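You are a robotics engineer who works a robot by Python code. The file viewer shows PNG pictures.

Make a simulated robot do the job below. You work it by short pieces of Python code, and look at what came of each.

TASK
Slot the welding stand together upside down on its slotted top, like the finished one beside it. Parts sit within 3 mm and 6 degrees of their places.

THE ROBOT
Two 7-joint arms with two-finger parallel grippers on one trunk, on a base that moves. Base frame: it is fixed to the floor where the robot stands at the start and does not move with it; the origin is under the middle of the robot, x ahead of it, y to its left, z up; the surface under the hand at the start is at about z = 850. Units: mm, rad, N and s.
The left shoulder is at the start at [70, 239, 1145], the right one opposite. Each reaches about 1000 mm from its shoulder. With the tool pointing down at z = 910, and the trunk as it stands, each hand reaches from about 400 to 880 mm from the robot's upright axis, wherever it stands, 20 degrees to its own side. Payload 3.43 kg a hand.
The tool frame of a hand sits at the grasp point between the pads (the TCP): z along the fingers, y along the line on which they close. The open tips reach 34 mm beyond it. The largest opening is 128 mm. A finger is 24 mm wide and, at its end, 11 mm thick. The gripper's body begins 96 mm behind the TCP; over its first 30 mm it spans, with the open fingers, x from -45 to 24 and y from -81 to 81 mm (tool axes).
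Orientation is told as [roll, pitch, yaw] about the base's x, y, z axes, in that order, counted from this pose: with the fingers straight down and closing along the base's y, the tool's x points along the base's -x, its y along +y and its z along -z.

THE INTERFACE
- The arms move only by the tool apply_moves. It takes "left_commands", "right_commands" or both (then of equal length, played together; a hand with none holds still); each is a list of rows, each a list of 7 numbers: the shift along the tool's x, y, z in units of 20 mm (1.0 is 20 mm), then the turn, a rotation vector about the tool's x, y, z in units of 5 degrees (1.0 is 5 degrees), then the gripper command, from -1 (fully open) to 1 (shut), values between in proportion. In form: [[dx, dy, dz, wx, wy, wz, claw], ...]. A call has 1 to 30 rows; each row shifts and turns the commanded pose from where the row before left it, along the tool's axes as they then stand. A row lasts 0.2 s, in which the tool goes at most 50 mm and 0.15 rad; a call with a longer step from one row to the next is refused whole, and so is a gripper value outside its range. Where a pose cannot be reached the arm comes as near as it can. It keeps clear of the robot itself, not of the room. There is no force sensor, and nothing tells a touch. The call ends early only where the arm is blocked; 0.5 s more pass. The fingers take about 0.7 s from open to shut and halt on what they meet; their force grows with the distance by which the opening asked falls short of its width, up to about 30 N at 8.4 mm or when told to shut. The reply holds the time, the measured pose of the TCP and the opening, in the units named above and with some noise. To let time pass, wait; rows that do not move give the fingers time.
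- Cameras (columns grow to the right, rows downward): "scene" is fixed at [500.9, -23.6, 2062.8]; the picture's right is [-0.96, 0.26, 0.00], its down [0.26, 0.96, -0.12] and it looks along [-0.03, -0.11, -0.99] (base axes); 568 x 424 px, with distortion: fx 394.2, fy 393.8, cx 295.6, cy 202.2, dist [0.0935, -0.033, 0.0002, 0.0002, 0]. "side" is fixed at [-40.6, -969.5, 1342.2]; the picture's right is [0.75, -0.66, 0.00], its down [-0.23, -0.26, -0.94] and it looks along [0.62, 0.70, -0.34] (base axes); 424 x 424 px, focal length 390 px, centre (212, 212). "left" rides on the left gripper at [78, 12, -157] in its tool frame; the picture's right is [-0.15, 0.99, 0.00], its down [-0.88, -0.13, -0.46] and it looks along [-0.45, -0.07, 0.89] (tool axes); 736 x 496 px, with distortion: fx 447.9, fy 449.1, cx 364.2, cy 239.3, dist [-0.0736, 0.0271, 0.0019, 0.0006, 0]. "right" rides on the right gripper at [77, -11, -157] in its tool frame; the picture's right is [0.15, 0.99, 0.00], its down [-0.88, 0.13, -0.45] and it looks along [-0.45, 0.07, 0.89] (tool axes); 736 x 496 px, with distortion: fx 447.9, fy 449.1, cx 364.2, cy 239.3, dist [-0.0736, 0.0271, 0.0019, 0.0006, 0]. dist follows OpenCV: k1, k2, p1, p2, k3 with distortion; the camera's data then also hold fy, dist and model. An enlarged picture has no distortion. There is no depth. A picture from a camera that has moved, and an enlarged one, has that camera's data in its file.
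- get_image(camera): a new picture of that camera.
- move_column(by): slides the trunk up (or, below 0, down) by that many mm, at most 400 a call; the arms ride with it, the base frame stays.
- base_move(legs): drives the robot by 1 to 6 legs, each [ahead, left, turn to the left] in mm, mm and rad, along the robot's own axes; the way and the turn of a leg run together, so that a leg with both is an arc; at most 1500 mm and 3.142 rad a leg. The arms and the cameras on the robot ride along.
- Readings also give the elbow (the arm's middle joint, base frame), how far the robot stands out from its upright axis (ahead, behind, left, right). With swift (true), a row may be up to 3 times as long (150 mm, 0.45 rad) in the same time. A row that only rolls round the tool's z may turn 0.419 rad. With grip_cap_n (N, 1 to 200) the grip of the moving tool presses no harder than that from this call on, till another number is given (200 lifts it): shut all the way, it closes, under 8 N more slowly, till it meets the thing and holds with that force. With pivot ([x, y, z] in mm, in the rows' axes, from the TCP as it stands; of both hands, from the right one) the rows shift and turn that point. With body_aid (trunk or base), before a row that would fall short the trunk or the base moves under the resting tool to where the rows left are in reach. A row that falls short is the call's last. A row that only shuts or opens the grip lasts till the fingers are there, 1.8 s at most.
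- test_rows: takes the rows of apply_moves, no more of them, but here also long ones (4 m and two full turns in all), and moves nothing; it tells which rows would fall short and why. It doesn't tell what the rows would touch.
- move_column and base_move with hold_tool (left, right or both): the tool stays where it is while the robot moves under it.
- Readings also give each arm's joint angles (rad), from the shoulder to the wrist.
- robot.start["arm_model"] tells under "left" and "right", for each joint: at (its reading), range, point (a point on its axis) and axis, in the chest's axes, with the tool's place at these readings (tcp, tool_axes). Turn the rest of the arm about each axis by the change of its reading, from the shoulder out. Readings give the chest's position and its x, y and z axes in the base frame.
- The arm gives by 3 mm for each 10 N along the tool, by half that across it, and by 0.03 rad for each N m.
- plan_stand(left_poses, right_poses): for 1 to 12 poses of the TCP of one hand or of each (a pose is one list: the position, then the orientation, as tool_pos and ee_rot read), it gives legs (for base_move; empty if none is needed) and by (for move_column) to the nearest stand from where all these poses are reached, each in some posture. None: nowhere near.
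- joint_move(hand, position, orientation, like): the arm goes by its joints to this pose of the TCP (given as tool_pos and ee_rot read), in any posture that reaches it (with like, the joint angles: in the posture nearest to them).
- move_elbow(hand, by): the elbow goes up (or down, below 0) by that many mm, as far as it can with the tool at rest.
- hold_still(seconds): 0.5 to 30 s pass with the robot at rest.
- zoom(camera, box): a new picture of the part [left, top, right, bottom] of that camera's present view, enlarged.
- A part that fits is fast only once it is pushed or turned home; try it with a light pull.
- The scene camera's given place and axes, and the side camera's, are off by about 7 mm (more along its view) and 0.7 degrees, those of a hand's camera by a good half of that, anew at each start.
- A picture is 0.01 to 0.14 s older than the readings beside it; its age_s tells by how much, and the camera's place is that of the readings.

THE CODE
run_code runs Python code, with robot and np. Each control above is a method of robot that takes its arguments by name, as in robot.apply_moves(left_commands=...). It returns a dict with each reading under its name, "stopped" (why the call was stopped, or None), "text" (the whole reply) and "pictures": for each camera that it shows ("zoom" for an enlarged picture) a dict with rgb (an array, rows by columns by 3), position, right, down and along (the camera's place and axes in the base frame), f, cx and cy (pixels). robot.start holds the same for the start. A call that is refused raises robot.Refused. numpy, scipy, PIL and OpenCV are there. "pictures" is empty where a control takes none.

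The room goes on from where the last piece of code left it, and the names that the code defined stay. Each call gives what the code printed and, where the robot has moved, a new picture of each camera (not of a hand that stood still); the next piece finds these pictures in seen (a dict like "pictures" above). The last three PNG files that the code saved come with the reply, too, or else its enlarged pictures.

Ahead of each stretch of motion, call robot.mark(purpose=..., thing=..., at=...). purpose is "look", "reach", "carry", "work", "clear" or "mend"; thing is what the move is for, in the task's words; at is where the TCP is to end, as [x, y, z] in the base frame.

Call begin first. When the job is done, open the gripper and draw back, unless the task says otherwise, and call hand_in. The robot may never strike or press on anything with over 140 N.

Request:
begin()

```text
The code runs in /workdir/runs/start0.
time_s: 0.0
left_tool_pos: [548.6, 68.5, 1085.6]
left_ee_rot: [0.003, 0.0, 0.0]
left_width: 128.0
left_joint angles: [1.742, 0.415, -1.307, 1.791, -1.34, 1.855, -1.712]
left_elbow: [466.2, 383.9, 1223.2]
right_tool_pos: [470.4, -372.8, 1160.6]
right_ee_rot: [0.001, -0.001, 0.0]
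right_width: 128.2
right_joint angles: [-0.276, 2.299, 0.513, 1.948, -0.874, 1.438, -2.519]
right_elbow: [177.8, -548.1, 1423.2]
trunk travel left (down, up): [-625.0, 315.0]
robot x, y, heading: [-0.4, -0.8, -0.001]
stands out: [594.0, 299.0, 454.0, 639.0]
chest position: [4.3, -0.7, 1144.9]
chest axes: [[1.0, 0.0, -0.0036], [0.0, 1.0, 0.001], [0.0036, -0.001, 1.0]]
at 0 s; pictures: scene, right, left, side
```

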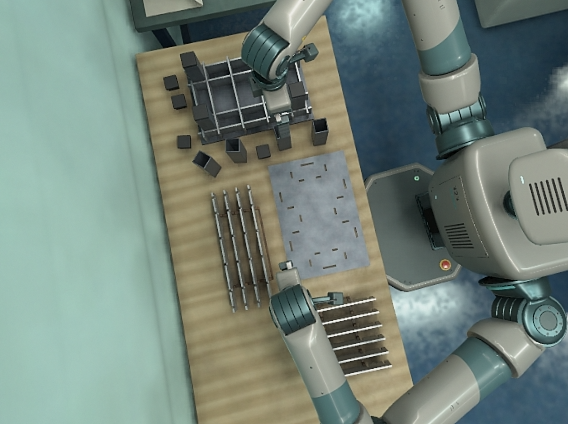

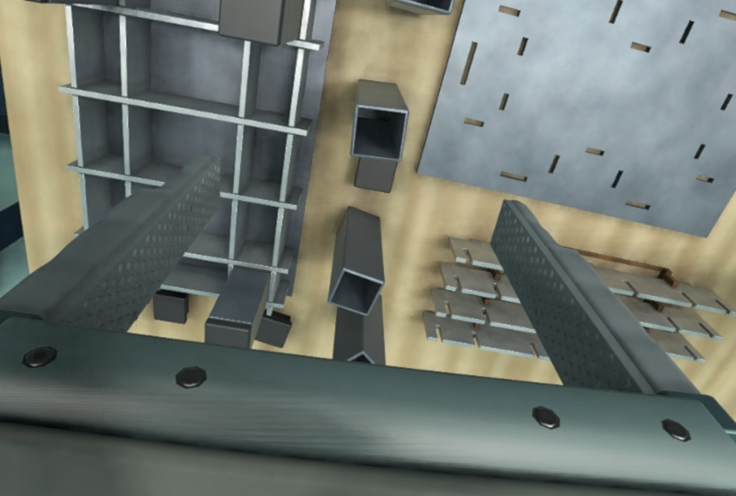

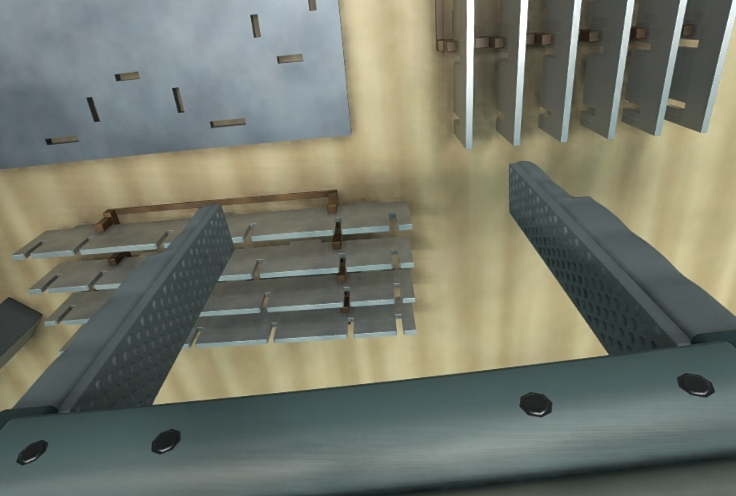

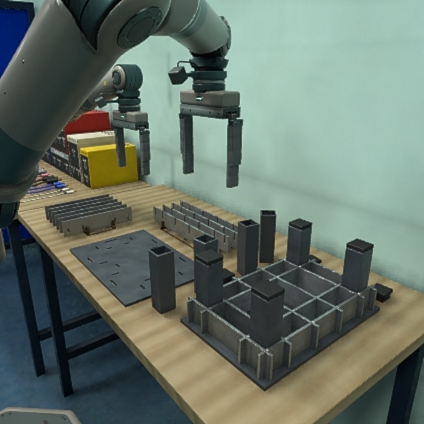

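```python
import numpy as np, cv2, os
from PIL import Image
print(robot.start.keys())
for k,v in robot.start['pictures'].items():
    print(k,{a:(b if a!='rgb' else b.shape) for a,b in v.items()})
print(robot.start['arm_model'])
def save(p,name,s=1):
    im=Image.fromarray(p['rgb'] if isinstance(p,dict) else p)
    if s!=1: im=im.resize((int(im.width*s),int(im.height*s)),Image.LANCZOS)
    im.save(name)
Z={}
Z['s1']=robot.zoom(camera='scene',box=[150,30,340,190])['pictures']['zoom']
Z['s2']=robot.zoom(camera='scene',box=[190,140,380,320])['pictures']['zoom']
Z['s3']=robot.zoom(camera='scene',box=[290,270,410,390])['pictures']['zoom']
for k in ['s1','s2','s3']:
    print(k,{a:(b if a!='rgb' else b.shape) for a,b in Z[k].items()})
    save(Z[k],k+'.png')
```

```text
dict_keys(['stopped', 'text', 'time_s', 'left_tool_pos', 'left_ee_rot', 'left_width', 'left_joint angles', 'left_elbow', 'right_tool_pos', 'right_ee_rot', 'right_width', 'right_joint angles', 'right_elbow', 'trunk travel left (down, up)', 'robot x, y, heading', 'stands out', 'chest position', 'chest axes', 'pictures', 'arm_model'])
scene {'position': array([ 500.9,  -23.6, 2062.8]), 'right': array([-0.9645,  0.2641,  0.    ]), 'down': array([ 0.2622,  0.9577, -0.1184]), 'along': array([-0.0313, -0.1142, -0.993 ]), 'f': 394.2, 'cx': 295.6, 'cy': 202.2, 'fy': 393.8, 'dist': array([ 0.0935, -0.033 ,  0.0002,  0.0002,  0.    ]), 'model': 'radial', 'age_s': 0.061, 'rgb': (424, 568, 3)}
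right {'position': array([ 393.5, -385.6, 1319.3]), 'right': array([-0.145 ,  0.9895,  0.002 ]), 'down': array([0.881 , 0.1283, 0.4553]), 'along': array([ 0.4502,  0.0677, -0.8903]), 'f': 447.9, 'cx': 364.2, 'cy': 239.3, 'fy': 449.1, 'dist': array([-0.0736,  0.0271,  0.0019,  0.0006,  0.    ]), 'model': 'radial', 'age_s': 0.025, 'rgb': (496, 736, 3)}
left {'position': array([ 471.7,   79.6, 1241.6]), 'right': array([1.448e-01, 9.894e-01, 7.000e-04]), 'down': array([ 0.8811, -0.1294,  0.455 ]), 'along': array([ 0.4503, -0.0652, -0.8905]), 'f': 447.9, 'cx': 364.2, 'cy': 239.3, 'fy': 449.1, 'dist': array([-0.0736,  0.0271,  0.0019,  0.0006,  0.    ]), 'model': 'radial', 'age_s': 0.046, 'rgb': (496, 736, 3)}
side {'position': array([ -40.6, -969.5, 1342.2]), 'right': array([ 0.7495, -0.662 ,  0.    ]), 'down': array([-0.2253, -0.255 , -0.9403]), 'along': array([ 0.6225,  0.7047, -0.3403]), 'f': 390.5, 'cx': 212.0, 'cy': 212.0, 'age_s': 0.088, 'rgb': (424, 424, 3)}
{'left': {'at': [1.74201, 0.41469, -1.30778, 1.79053, -1.33954, 1.85511, -1.71147], 'range': [[-1.15192, 2.96706], [-0.40143, 2.56563], [-2.56563, 2.56563], [0.03491, 2.51327], [-2.86234, 2.86234], [-2.00713, 2.00713], [-3.00197, 3.00197]], 'point': [[65.8, 164.5, 0.4], [65.8, 240.6, 0.4], [181.7, 292.4, 20.8], [463.0, 384.5, 79.0], [508.5, 288.7, 116.8], [539.0, 71.2, 181.4], [539.3, 71.2, 126.4]], 'axis': [[0.0, -1.0, 0.001], [-0.174, 0.001, 0.9848], [-0.9013, -0.4031, -0.1588], [0.2712, -0.239, -0.9324], [-0.1334, 0.95, -0.2823], [0.99, 0.1408, 0.0061], [-0.0063, 0.001, 1.0]], 'slides': [False, False, False, False, False, False, False], 'tcp': [540.5, 71.0, -54.6], 'tool_axes': [[-1.0, -0.0006, -0.0063], [-0.0006, 1.0, -0.0011], [0.0063, -0.001, -1.0]]}, 'right': {'at': [-0.27629, 2.29895, 0.51295, 1.94849, -0.87406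, 1.4385, -2.51799], 'range': [[-1.15192, 2.96706], [-0.40143, 2.56563], [-2.56563, 2.56563], [0.03491, 2.51327], [-2.86234, 2.86234], [-2.00713, 2.00713], [-3.00197, 3.00197]], 'point': [[65.8, -162.1, 0.8], [65.8, -238.3, 0.8], [88.9, -334.1, 83.3], [173.2, -547.1, 279.6], [276.7, -503.5, 286.8], [461.1, -371.0, 257.7], [461.5, -371.1, 202.7]], 'axis': [[0.0, -1.0, 0.001], [-0.9631, 0.0003, 0.2693], [0.1792, -0.7458, 0.6417], [-0.2975, 0.5806, 0.7579], [0.8056, 0.5787, -0.1271], [-0.5839, 0.8118, -0.0044], [0.0065, -0.0008, -1.0]], 'slides': [False, False, False, False, False, False, False], 'tcp': [462.6, -371.2, 21.7], 'tool_axes': [[-1.0, 0.0002, -0.0065], [0.0002, 1.0, -0.0008], [0.0065, -0.0008, -1.0]]}}
s1 {'position': array([ 500.9,  -23.6, 2062.8]), 'right': array([-0.9645,  0.2641,  0.    ]), 'down': array([ 0.2622,  0.9577, -0.1184]), 'along': array([-0.0313, -0.1142, -0.993 ]), 'f': 1055.0, 'cx': 417.0, 'cy': 453.5, 'age_s': 0.061, 'rgb': (421, 568, 3)}
s2 {'position': array([ 500.9,  -23.6, 2062.8]), 'right': array([-0.9645,  0.2641,  0.    ]), 'down': array([ 0.2622,  0.9577, -0.1184]), 'along': array([-0.0313, -0.1142, -0.993 ]), 'f': 927.0, 'cx': 308.5, 'cy': 146.0, 'age_s': 0.061, 'rgb': (421, 568, 3)}
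s3 {'position': array([ 500.9,  -23.6, 2062.8]), 'right': array([-0.9645,  0.2641,  0.    ]), 'down': array([ 0.2622,  0.9577, -0.1184]), 'along': array([-0.0313, -0.1142, -0.993 ]), 'f': 1415.6, 'cx': 90.6, 'cy': -241.3, 'age_s': 0.061, 'rgb': (421, 568, 3)}
at 0 s; pictures: s1.png, s2.png, s3.png
```

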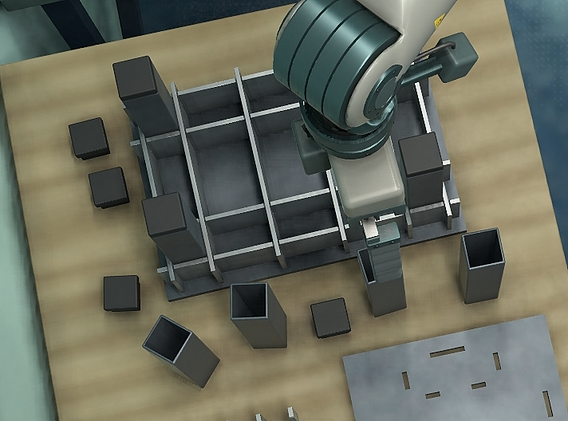

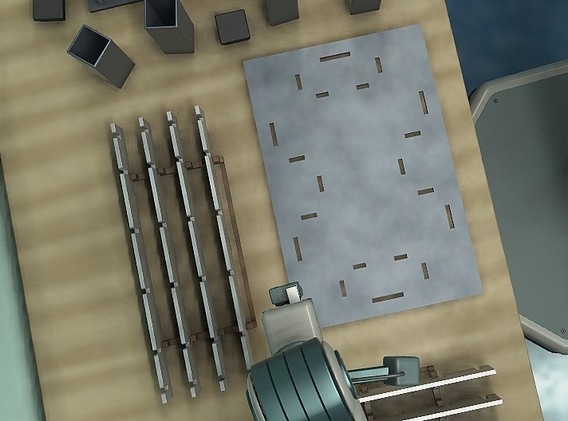

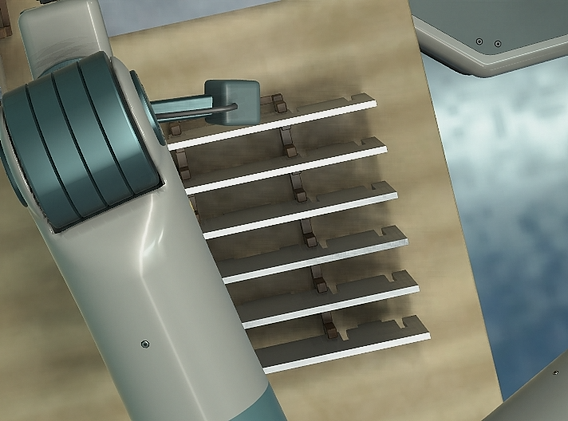

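```python
def zoom(cam,box,name=None,s=1):
    p=robot.zoom(camera=cam,box=box)['pictures']['zoom']
    if name: Z[name]=p; save(p,name+'.png',s)
    return p
zoom('side',[170,200,400,400],'d1',2)
zoom('side',[35,170,145,260],'d2',2)
zoom('side',[140,185,260,285],'d3',2)
```

```text
at 0 s; pictures: d1.png, d2.png, d3.png
```

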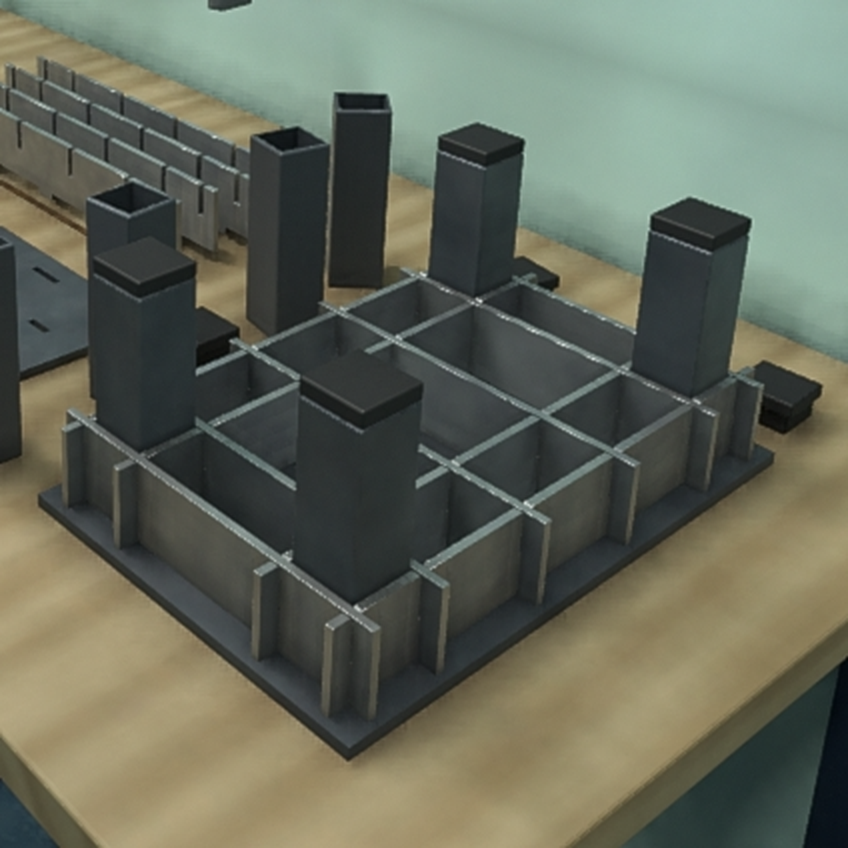

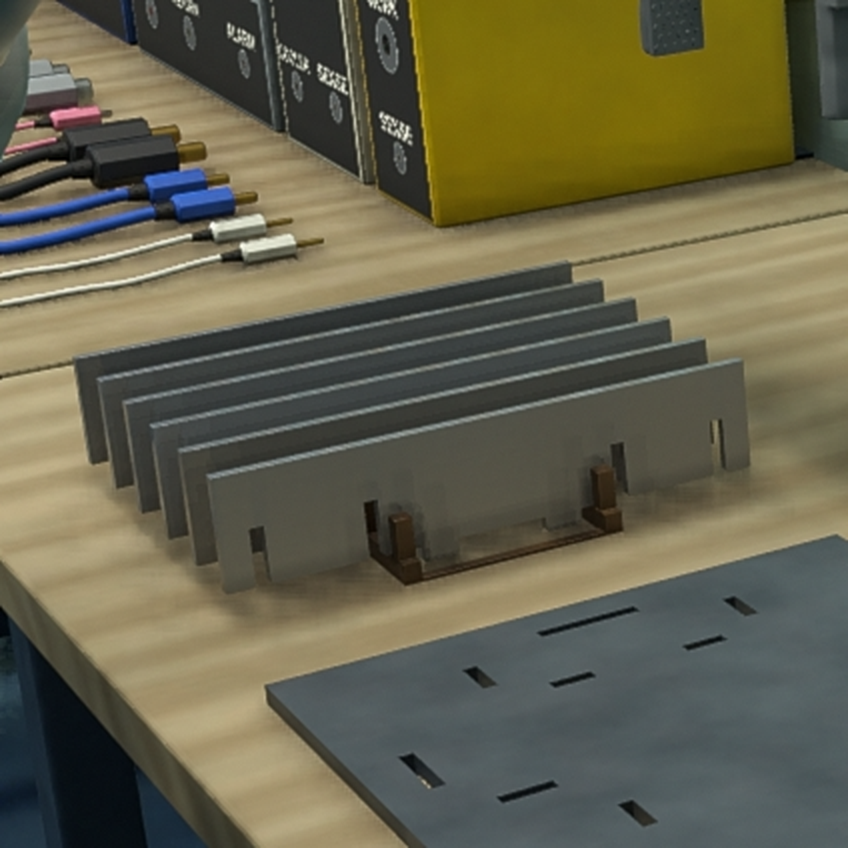

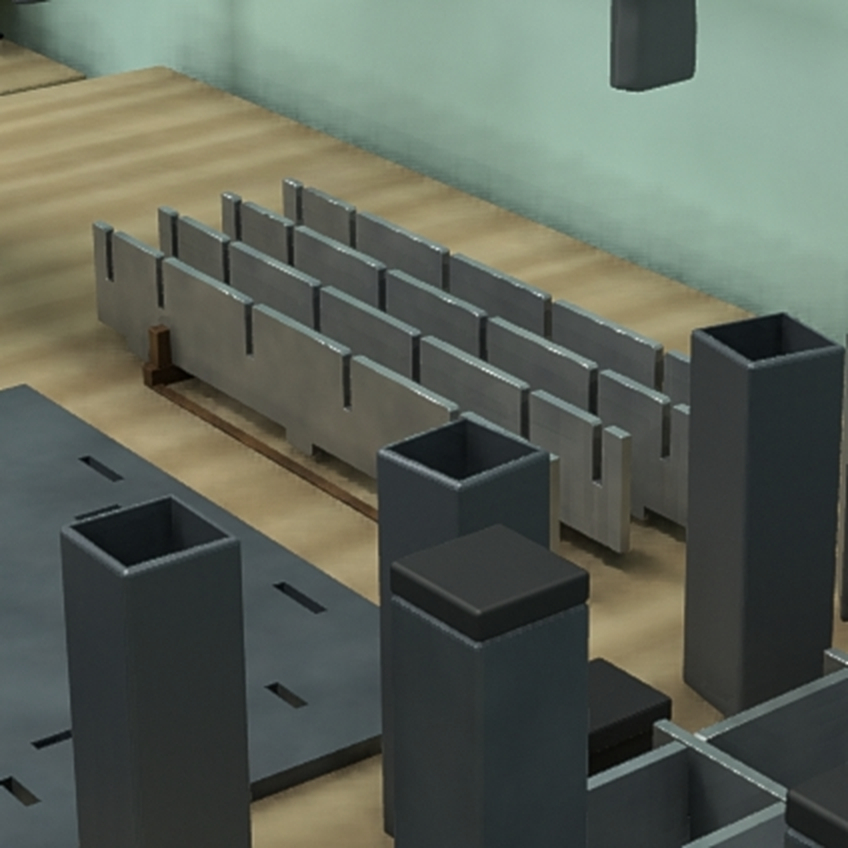

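```python
zoom('left',[420,0,736,200],'l1',1.5)
zoom('left',[0,170,430,370],'l2',1.5)
zoom('left',[0,0,370,200],'l3',1.5)
```

```text
at 0 s; pictures: l1.png, l2.png, l3.png
```

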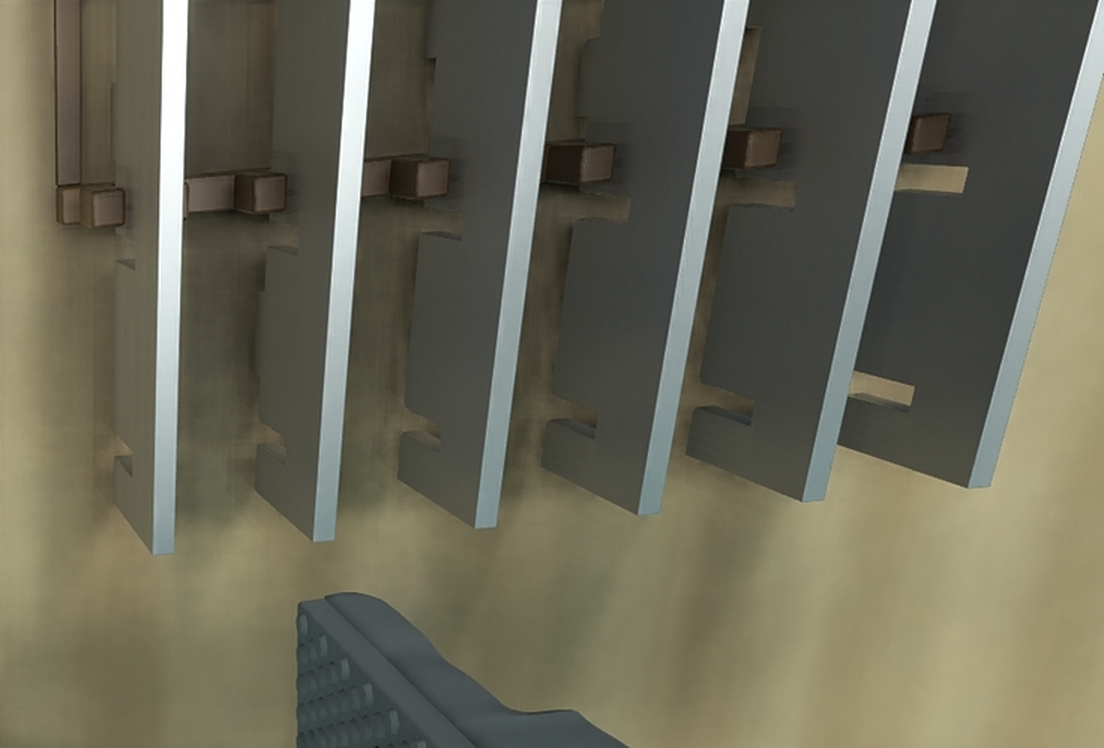

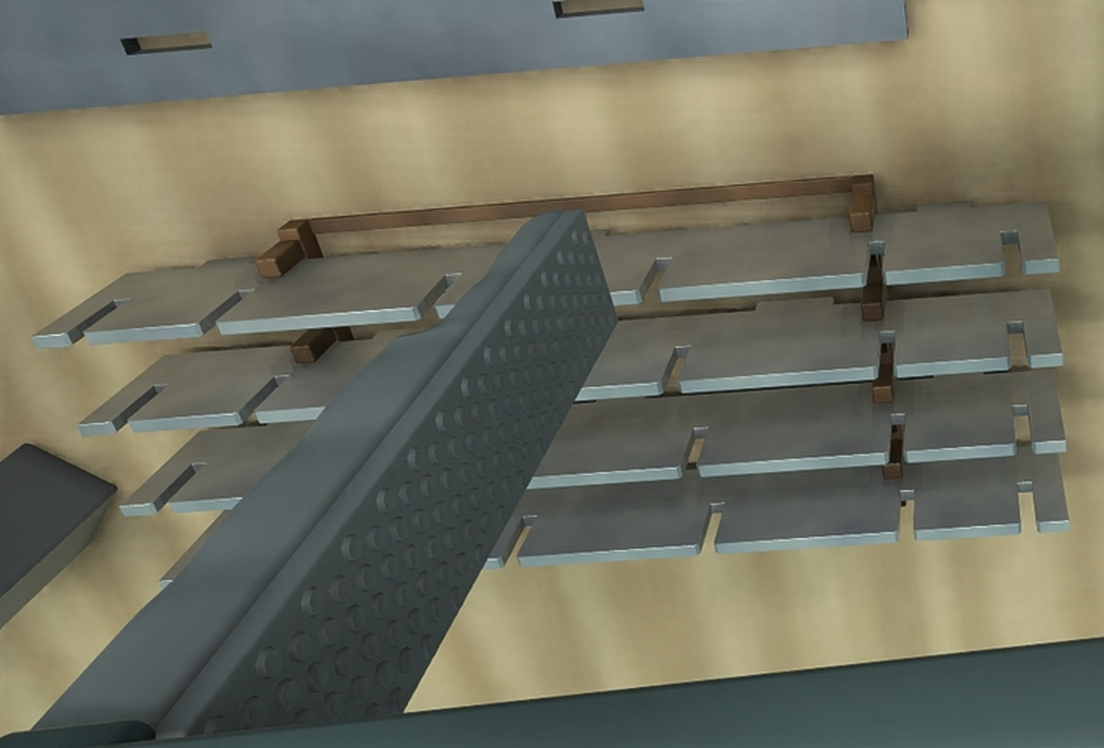

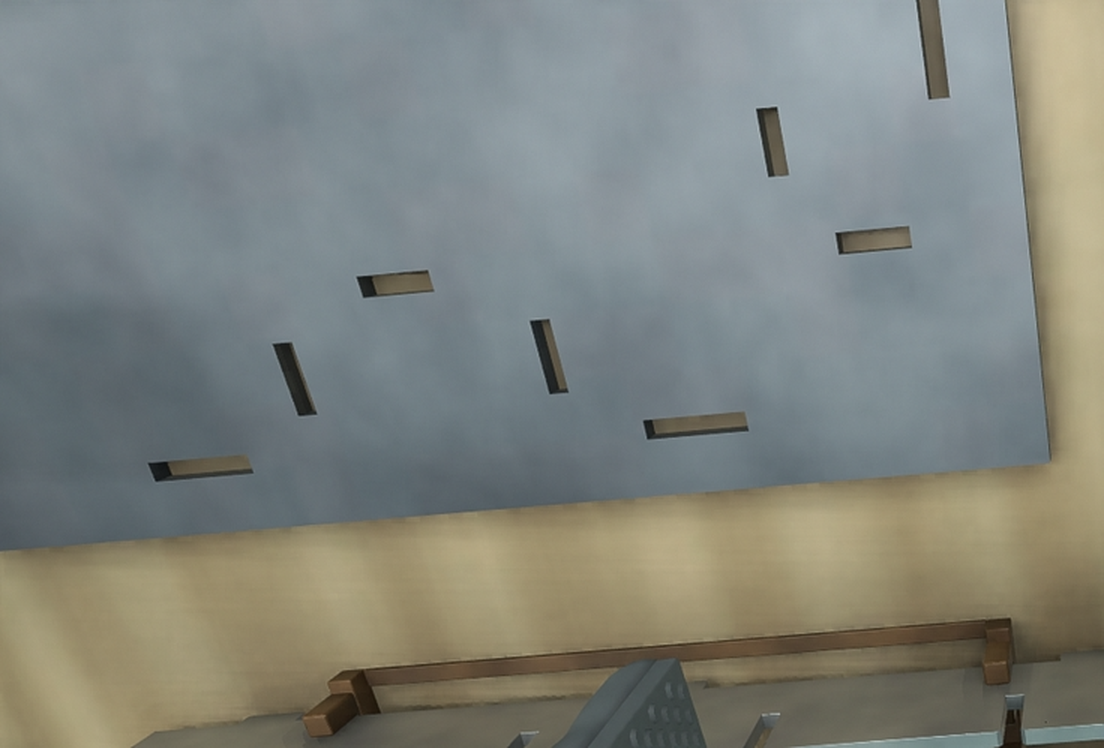

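```python
zoom('right',[400,0,736,250],'r1',1.5)
zoom('right',[410,220,736,380],'r2',1.5)
zoom('right',[40,0,440,370],'r3',1.5)
```

```text
at 0 s; pictures: r1.png, r2.png, r3.png
```

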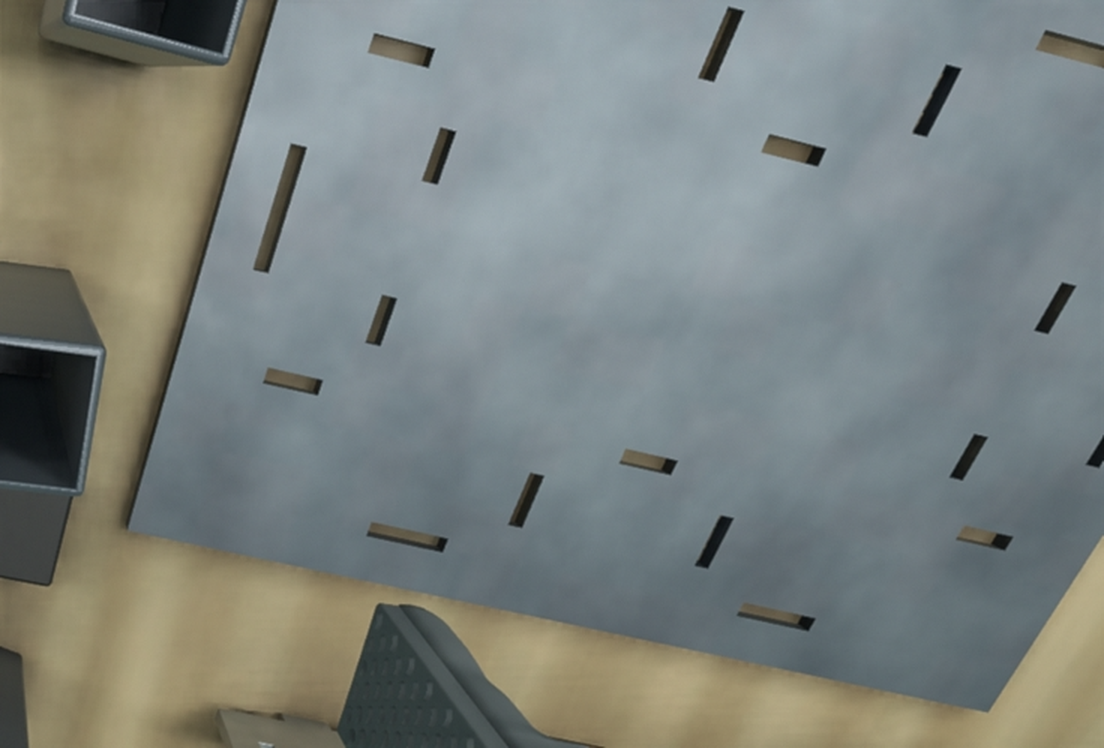

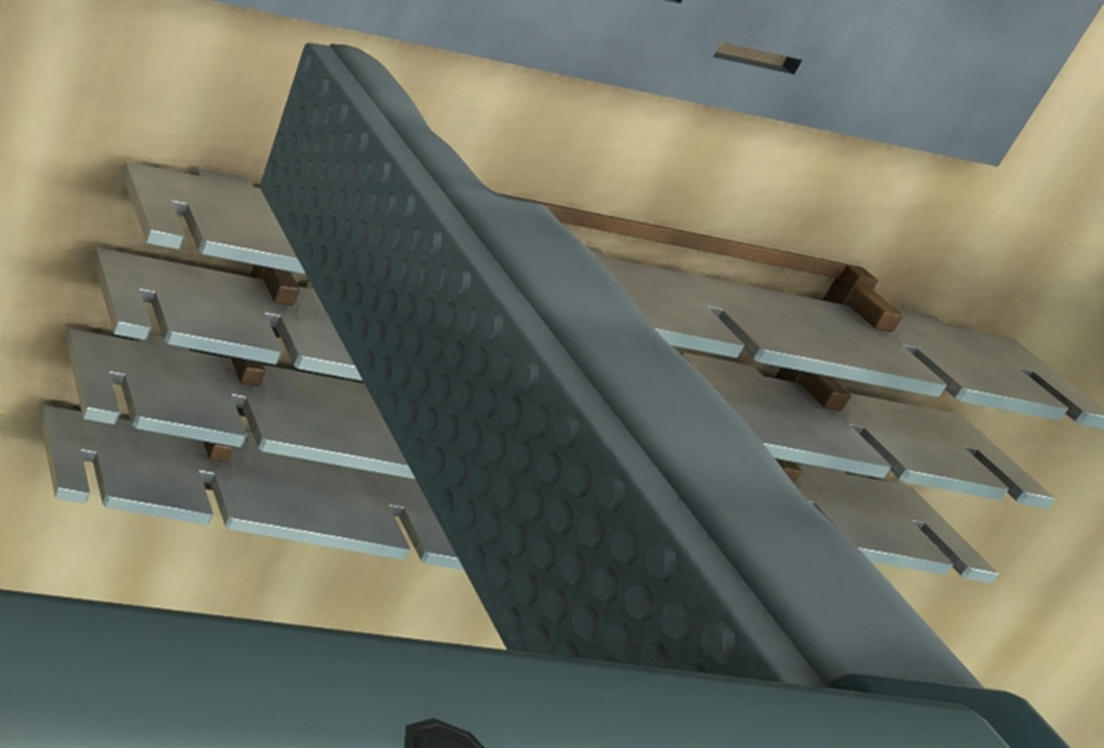

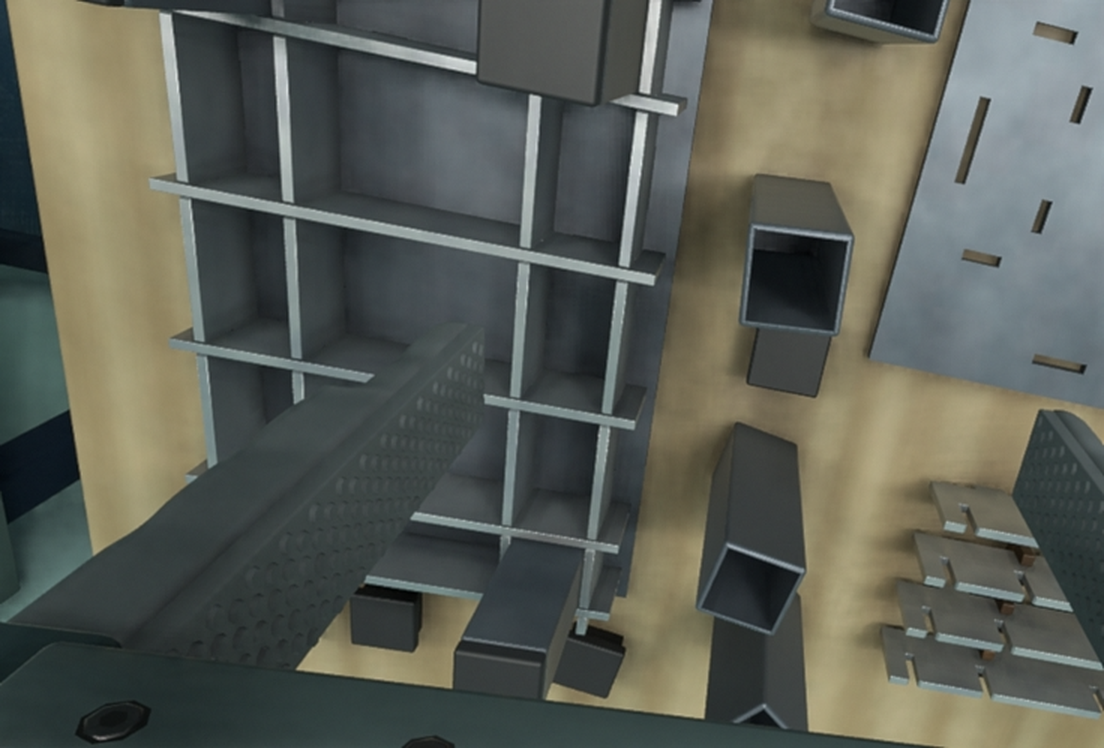

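```python
from scipy.spatial.transform import Rotation as Rot
from scipy.optimize import least_squares
np.set_printoptions(precision=2,suppress=True,linewidth=160)
def camR(p): return np.array([p['right'],p['down'],p['along']],float)
def Kd(p):
    K=np.array([[p['f'],0,p['cx']],[0,p.get('fy',p['f']),p['cy']],[0,0,1.]])
    d=np.array(p['dist'],float) if p.get('dist') is not None else np.zeros(5)
    return K,d
def proj(p,X):
    X=np.atleast_2d(np.array(X,float)); K,d=Kd(p)
    c=(X-p['position'])@camR(p).T
    uv,_=cv2.projectPoints(c.reshape(-1,1,3),np.zeros(3),np.zeros(3),K,d)
    return uv.reshape(-1,2)
def ray(p,uv):
    uv=np.atleast_2d(np.array(uv,float)); K,d=Kd(p)
    n=cv2.undistortPoints(uv.reshape(-1,1,2),K,d).reshape(-1,2)
    v=np.c_[n,np.ones(len(n))]@camR(p)
    return v/np.linalg.norm(v,axis=1)[:,None]
def onz(p,uv,z):
    v=ray(p,uv); t=(z-p['position'][2])/v[:,2]
    return p['position']+v*t[:,None]
def tri(obs):
    A=np.zeros((3,3));b=np.zeros(3)
    for p,uv in obs:
        v=ray(p,uv)[0];M=np.eye(3)-np.outer(v,v);A+=M;b+=M@p['position']
    X=np.linalg.solve(A,b)
    return X,[np.linalg.norm(np.cross(X-p['position'],ray(p,uv)[0])) for p,uv in obs]
def U(uv,s=1.5): return (np.array(uv,float)+.5)/s-.5
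# plate corner far-left (x high, y high)
print(tri([(Z['l3'],U([1050,461])),(Z['r1'],U([990,711]))]))
print(tri([(Z['l3'],U([200,468])),(Z['r1'],U([407,537])),(Z['s2'],[273,133])]))
print(tri([(Z['l3'],U([696,425])),(Z['r1'],U([776,616])),(Z['s2'],[297,248])]))
print(tri([(Z['l3'],U([395,283])),(Z['r1'],U([648,461])),(Z['s2'],[321,184])]))
for z in [858]:
    print(onz(Z['s2'],[[243,61],[421,24],[483,293]],z))
    print(onz(Z['s2'],[[273,133],[297,248],[298,82],[321,184],[343,288],[378,65],[402,166],[425,270],[423,102],[449,216],[335,57],[322,95],[362,87],[296,159],[412,134],[309,216],[426,192],[360,266],[401,257],[388,297]],z))
for k in ['l1','r1','d1']: print({a:(b if a!='rgb' else b.shape) for a,b in Z[k].items()})
```

```text
(array([563.85,  54.91, 858.11]), [np.float64(0.35184600234969016), np.float64(0.35184600234993035)])
(array([ 518.78, -196.45,  862.72]), [np.float64(8.634253115443073), np.float64(9.192435070699727), np.float64(16.63903219688237)])
(array([528.44, -44.89, 862.18]), [np.float64(8.325904509096953), np.float64(10.013585166067205), np.float64(17.574933138171172)])
(array([ 477.38, -117.07,  861.08]), [np.float64(9.107334920354814), np.float64(9.889100331351209), np.float64(18.486778856715826)])
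[[ 516.61 -294.3   858.  ]
 [ 275.5  -280.22  858.  ]
 [ 296.94   80.45  858.  ]]
[[ 503.28 -191.    858.  ]
 [ 512.3   -38.09  858.  ]
 [ 453.83 -247.86  858.  ]
 [ 460.38 -109.78  858.  ]
 [ 468.69   26.84  858.  ]
 [ 345.78 -241.94  858.  ]
 [ 352.14 -104.56  858.  ]
 [ 360.65   32.65  858.  ]
 [ 302.16 -178.61  858.  ]
 [ 311.29  -25.83  858.  ]
 [ 397.75 -267.35  858.  ]
 [ 427.9  -222.73  858.  ]
 [ 374.18 -219.1   858.  ]
 [ 483.19 -149.97  858.  ]
 [ 327.88 -141.61  858.  ]
 [ 486.45  -73.79  858.  ]
 [ 331.38  -63.65  858.  ]
 [ 440.03    5.61  858.  ]
 [ 385.89    8.49  858.  ]
 [ 416.03   53.11  858.  ]]
{'position': array([ 471.7,   79.6, 1241.6]), 'right': array([0.14, 0.99, 0.  ]), 'down': array([ 0.88, -0.13,  0.46]), 'along': array([ 0.45, -0.07, -0.89]), 'f': 984.9, 'cx': -123.1, 'cy': 569.6, 'age_s': 0.046, 'rgb': (499, 736, 3)}
{'position': array([ 393.5, -385.6, 1319.3]), 'right': array([-0.14,  0.99,  0.  ]), 'down': array([0.88, 0.13, 0.46]), 'along': array([ 0.45,  0.07, -0.89]), 'f': 851.7, 'cx': -15.5, 'cy': 478.9, 'age_s': 0.025, 'rgb': (499, 736, 3)}
{'position': array([ -40.6, -969.5, 1342.2]), 'right': array([ 0.75, -0.66,  0.  ]), 'down': array([-0.23, -0.26, -0.94]), 'along': array([ 0.62,  0.7 , -0.34]), 'f': 719.9, 'cx': 77.4, 'cy': 49.8, 'age_s': 0.088, 'rgb': (424, 424, 3)}
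at 0 s; pictures: none, as the robot has not moved
```

```python
import time
t=time.time()
r=robot.zoom(camera='left',box=[0,0,245,165]); print(time.time()-t); print({k:v for k,v in r.items() if k!='pictures'})
p=r['pictures']['zoom']; print({a:(b if a!='rgb' else b.shape) for a,b in p.items()})
for i in range(4):
    r=robot.get_image(camera='left'); p=r['pictures']['left']; print(p['position'],np.array(p['along'])*1000,r.get('left_tool_pos'),r.get('left_ee_rot'))
print(r.keys())
```

```text
0.9172005653381348
{'stopped': None, 'text': '2.79 times; it has an f, cx and cy of its own', '2.79 times; it has an f, cx and cy of its own': ''}
{'position': array([ 471.7,   79.6, 1241.6]), 'right': array([0.14, 0.99, 0.  ]), 'down': array([ 0.88, -0.13,  0.46]), 'along': array([ 0.45, -0.07, -0.89]), 'f': 1249.9, 'cx': 1071.3, 'cy': 706.0, 'age_s': 0.046, 'rgb': (499, 736, 3)}
[ 471.7   79.6 1241.6] [ 450.3  -65.2 -890.5] None None
[ 471.7   79.6 1241.6] [ 450.3  -65.2 -890.5] None None
[ 471.7   79.6 1241.6] [ 450.3  -65.2 -890.5] None None
[ 471.7   79.6 1241.6] [ 450.3  -65.2 -890.5] None None
dict_keys(['stopped', 'text', 'taken', 'pictures'])
at 0 s; pictures: 014_zoom.png
```

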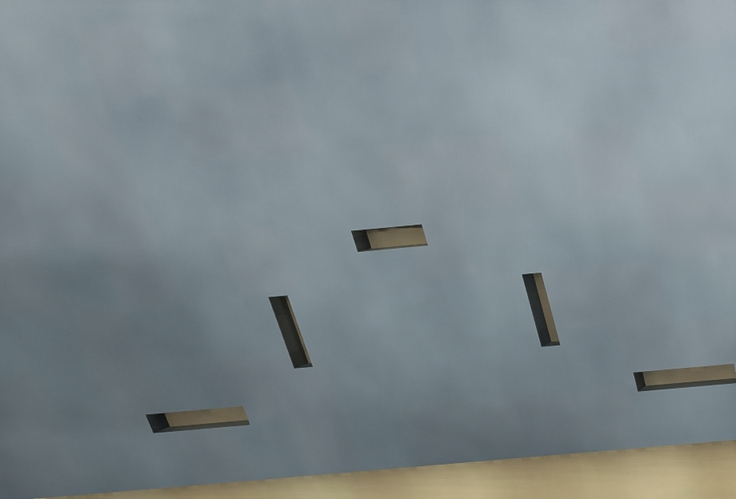

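```python
SIZE={'left':(736,496),'right':(736,496),'scene':(568,424),'side':(424,424)}
def mosaic(cam,box=None,nx=3,ny=3):
    W,H=SIZE[cam]
    if box is None: box=[0,0,W,H]
    xs=np.linspace(box[0],box[2],nx+1); ys=np.linspace(box[1],box[3],ny+1)
    tiles=[]
    for j in range(ny):
        for i in range(nx):
            b=[max(0,xs[i]-3),max(0,ys[j]-3),min(W,xs[i+1]+3),min(H,ys[j+1]+3)]
            tiles.append(robot.zoom(camera=cam,box=[int(round(v)) for v in b])['pictures']['zoom'])
    F=float(np.max([t['f'] for t in tiles]))
    ext=np.array([[-t['cx']/t['f'],-t['cy']/t['f'],(t['rgb'].shape[1]-t['cx'])/t['f'],(t['rgb'].shape[0]-t['cy'])/t['f']] for t in tiles])*F
    x0,y0=np.floor(ext[:,:2].min(0)); x1,y1=np.ceil(ext[:,2:].max(0))
    Wm,Hm=int(x1-x0),int(y1-y0)
    acc=np.zeros((Hm,Wm,3),np.float32); wt=np.zeros((Hm,Wm),np.float32)
    for t in tiles:
        s=F/t['f']; h,w=t['rgb'].shape[:2]
        # pixel centre at index+0.5 in the camera's data
        M=np.array([[s,0,(0.5-t['cx'])*s-x0-0.5],[0,s,(0.5-t['cy'])*s-y0-0.5]])
        wx=np.minimum(np.arange(w),np.arange(w)[::-1]).clip(0,40)/40.; wy=np.minimum(np.arange(h),np.arange(h)[::-1]).clip(0,40)/40.
        ww=cv2.warpAffine((np.outer(wy,wx)**2).astype(np.float32),M,(Wm,Hm),flags=cv2.INTER_LINEAR)
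        acc+=cv2.warpAffine(t['rgb'].astype(np.float32),M,(Wm,Hm),flags=cv2.INTER_CUBIC,borderMode=cv2.BORDER_REPLICATE)*ww[...,None]; wt+=ww
    rgb=(acc/np.maximum(wt,1e-9)[...,None]).clip(0,255).astype(np.uint8)
    t=tiles[0]
    return dict(rgb=rgb,position=t['position'].copy(),right=t['right'].copy(),down=t['down'].copy(),along=t['along'].copy(),f=F,cx=-x0-0.5,cy=-y0-0.5,cam=cam,tiles=tiles)
M={}
M['L0']=mosaic('left',[0,0,736,372],4,3); M['R0']=mosaic('right',[0,0,736,372],4,3)
M['S0']=mosaic('scene',[140,30,410,400],3,5)
M['D0']=mosaic('side',[20,170,410,400],5,3)
for k in M: print(k,M[k]['rgb'].shape,M[k]['f'])
save(M['L0'],'a.png',0.6); save(M['S0'],'b.png',0.8); save(M['D0'],'c.png',0.9)
```

```text
L0 (1491, 2934, 3) 1695.5
R0 (1491, 2934, 3) 1695.5
S0 (2018, 1563, 3) 2152.8
D0 (1197, 2000, 3) 1971.1
at 0 s; pictures: a.png, b.png, c.png
```

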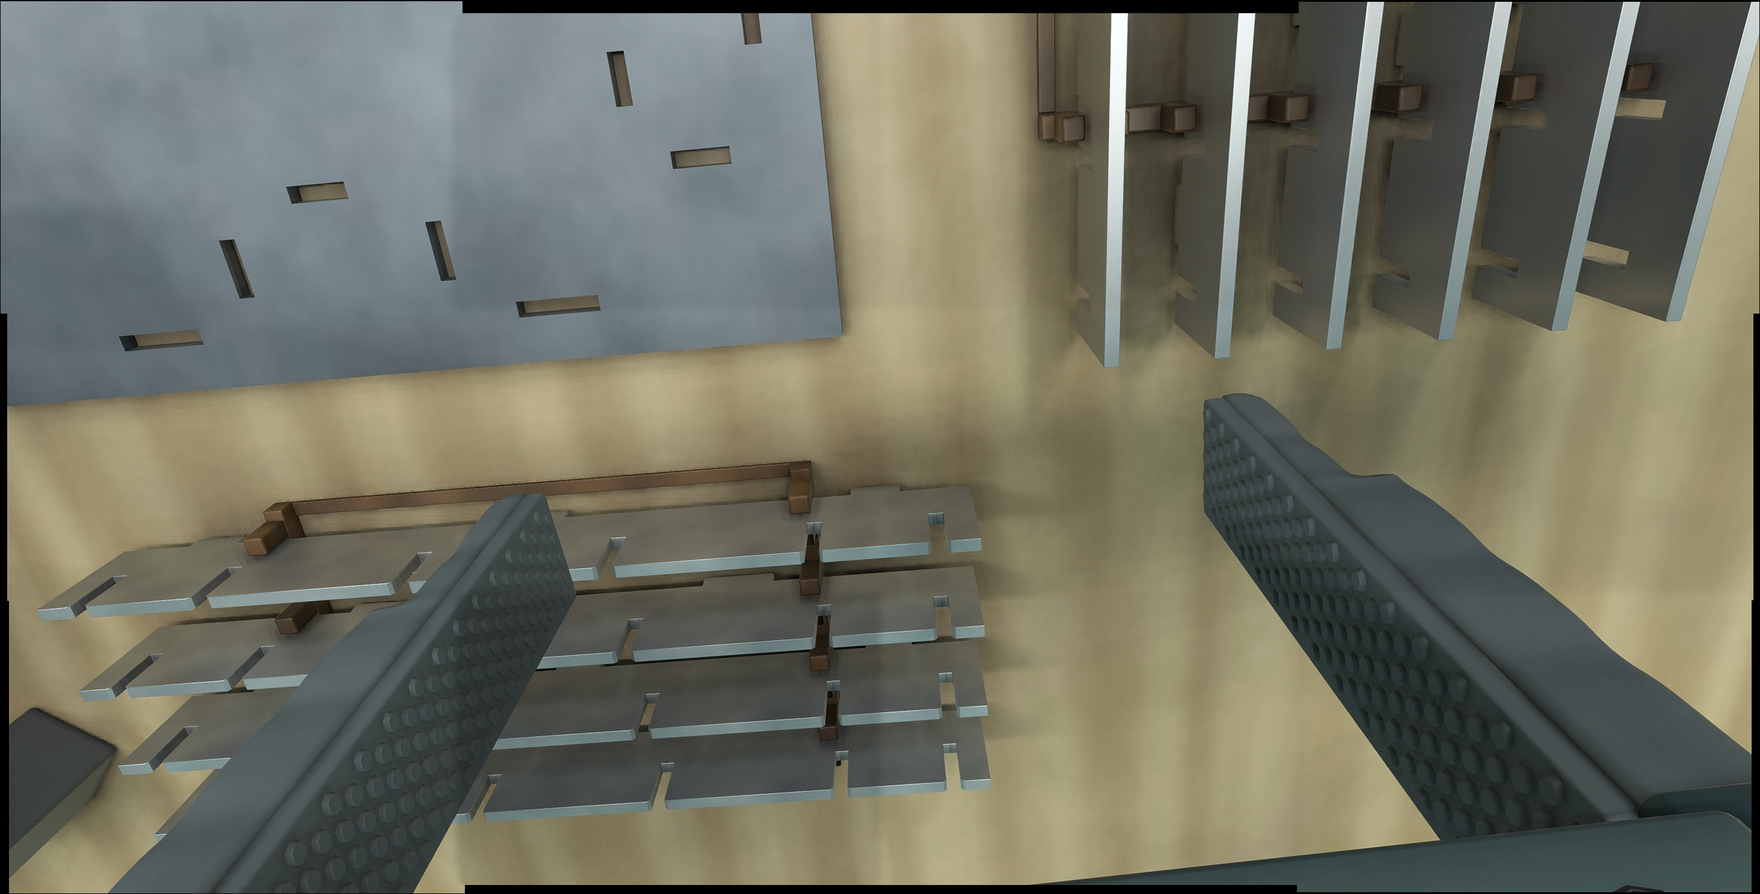

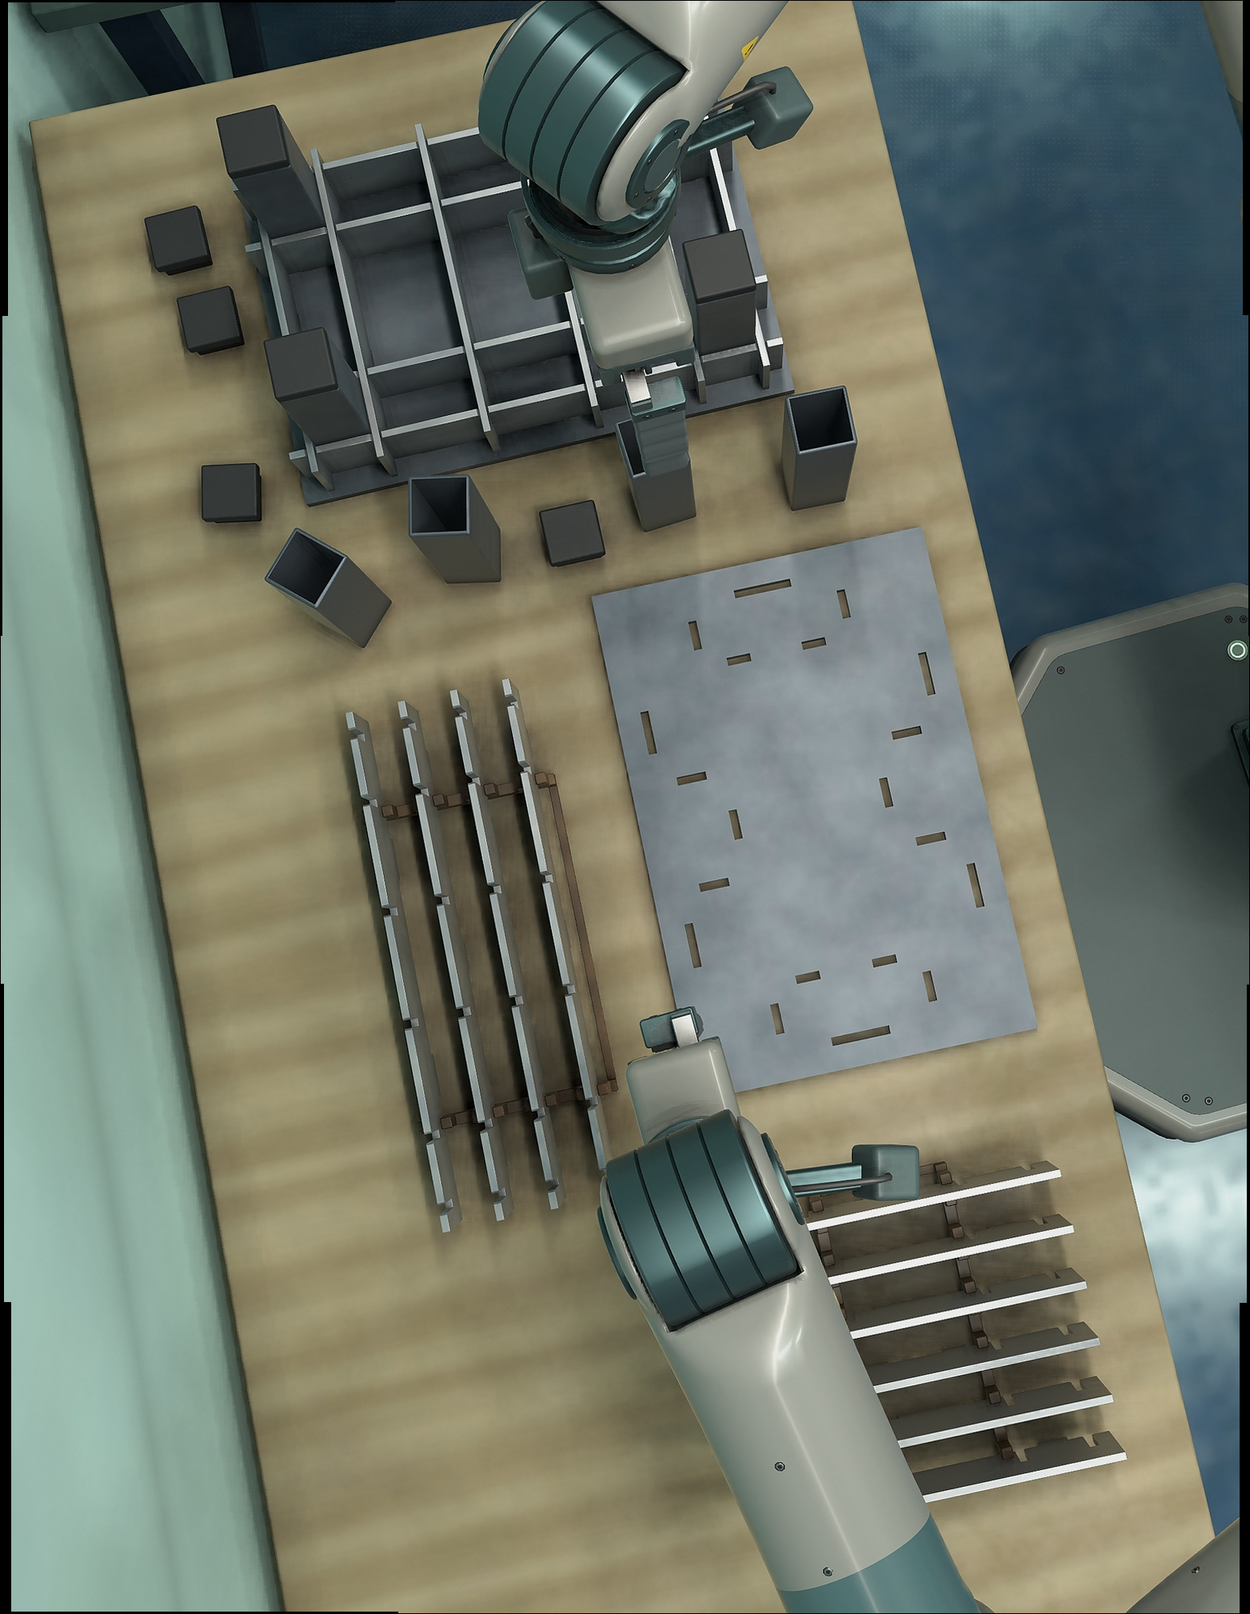

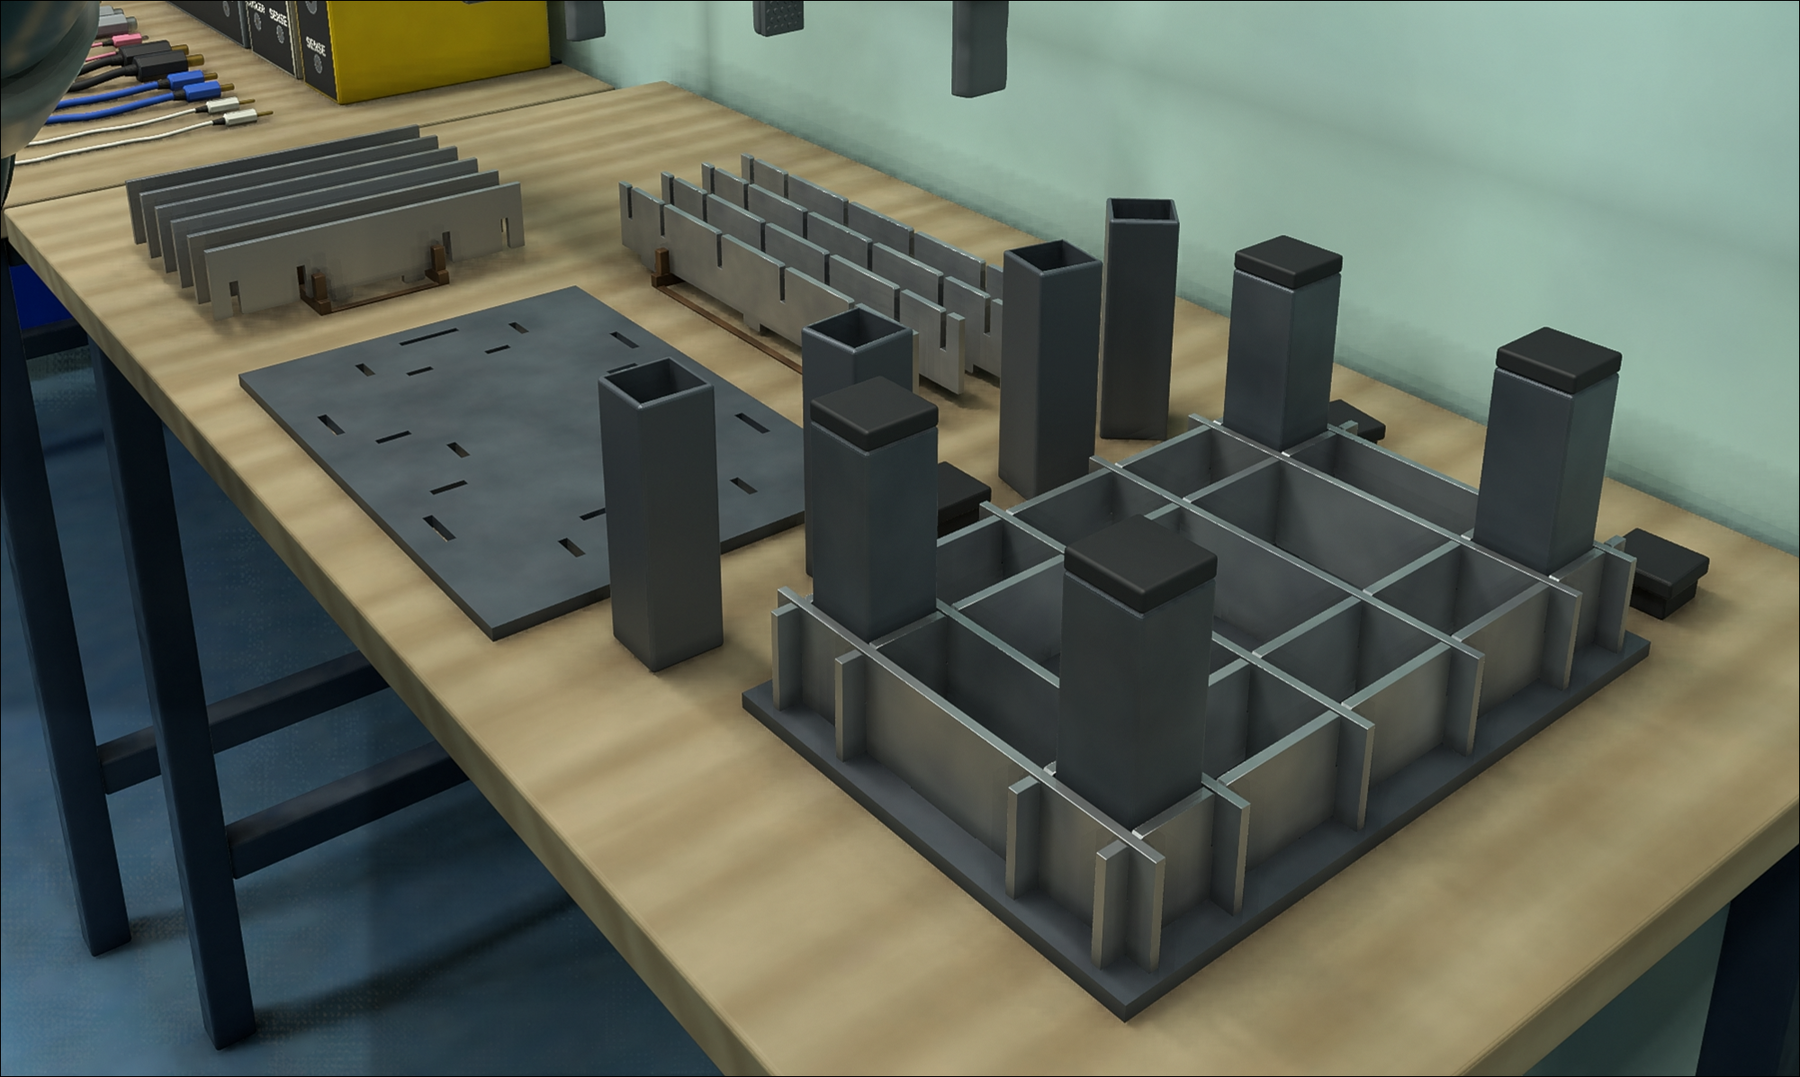

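```python
from scipy.ndimage import map_coordinates, gaussian_filter1d
import pickle
S=onz(Z['s2'],[[273,133],[297,248],[298,82],[321,184],[343,288],[378,65],[402,166],[425,270],[423,102],[449,216],[335,57],[322,95],[362,87],[296,159],[412,134],[309,216],[426,192],[360,266],[401,257],[388,297]],858)
c=S.mean(0); a=-np.arctan2(S[4,0]-S[2,0],S[4,1]-S[2,1]); print(c,np.degrees(a))
def Rz(a): return Rot.from_rotvec([0,0,a]).as_matrix()
L=(S-c)@Rz(a); print(L[:,:2])
print((onz(M['S0'],U([[592,596],[921,527],[1037,1028]],.8),858)-c)@Rz(a))
print((onz(M['S0'],U([[734,593],[790,582],[727,661],[750,657],[677,781],[706,775],[645,712],[653,753],[692,622],[697,649]],.8),858)-c)@Rz(a))
```

```text
[ 407.06 -107.46  858.  ] -3.0971901682439666
[[ 100.6   -78.22]
 [ 101.34   74.95]
 [  54.29 -137.67]
 [  53.37    0.56]
 [  54.29  137.43]
 [ -53.93 -137.6 ]
 [ -55.     -0.07]
 [ -53.91  137.39]
 [-100.9   -76.72]
 [-100.04   76.34]
 [  -0.66 -160.16]
 [  27.04 -113.97]
 [ -26.8  -113.26]
 [  78.32  -38.34]
 [ -77.22  -38.38]
 [  77.45   37.91]
 [ -77.93   39.66]
 [  26.82  114.68]
 [ -27.4   114.64]
 [   0.29  160.82]]
[[ 119.08 -180.55    0.  ]
 [-121.29 -179.96    0.  ]
 [-119.75  182.31    0.  ]]
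[[  19.76 -161.28    0.  ]
 [ -20.96 -160.63    0.  ]
 [  35.07 -114.35    0.  ]
 [  18.52 -113.71    0.  ]
 [  87.61  -38.22    0.  ]
 [  66.78  -38.05    0.  ]
 [  99.46  -90.92    0.  ]
 [  99.99  -61.19    0.  ]
 [  53.42 -147.08    0.  ]
 [  54.04 -127.29    0.  ]]
at 0 s; pictures: none, as the robot has not moved
```

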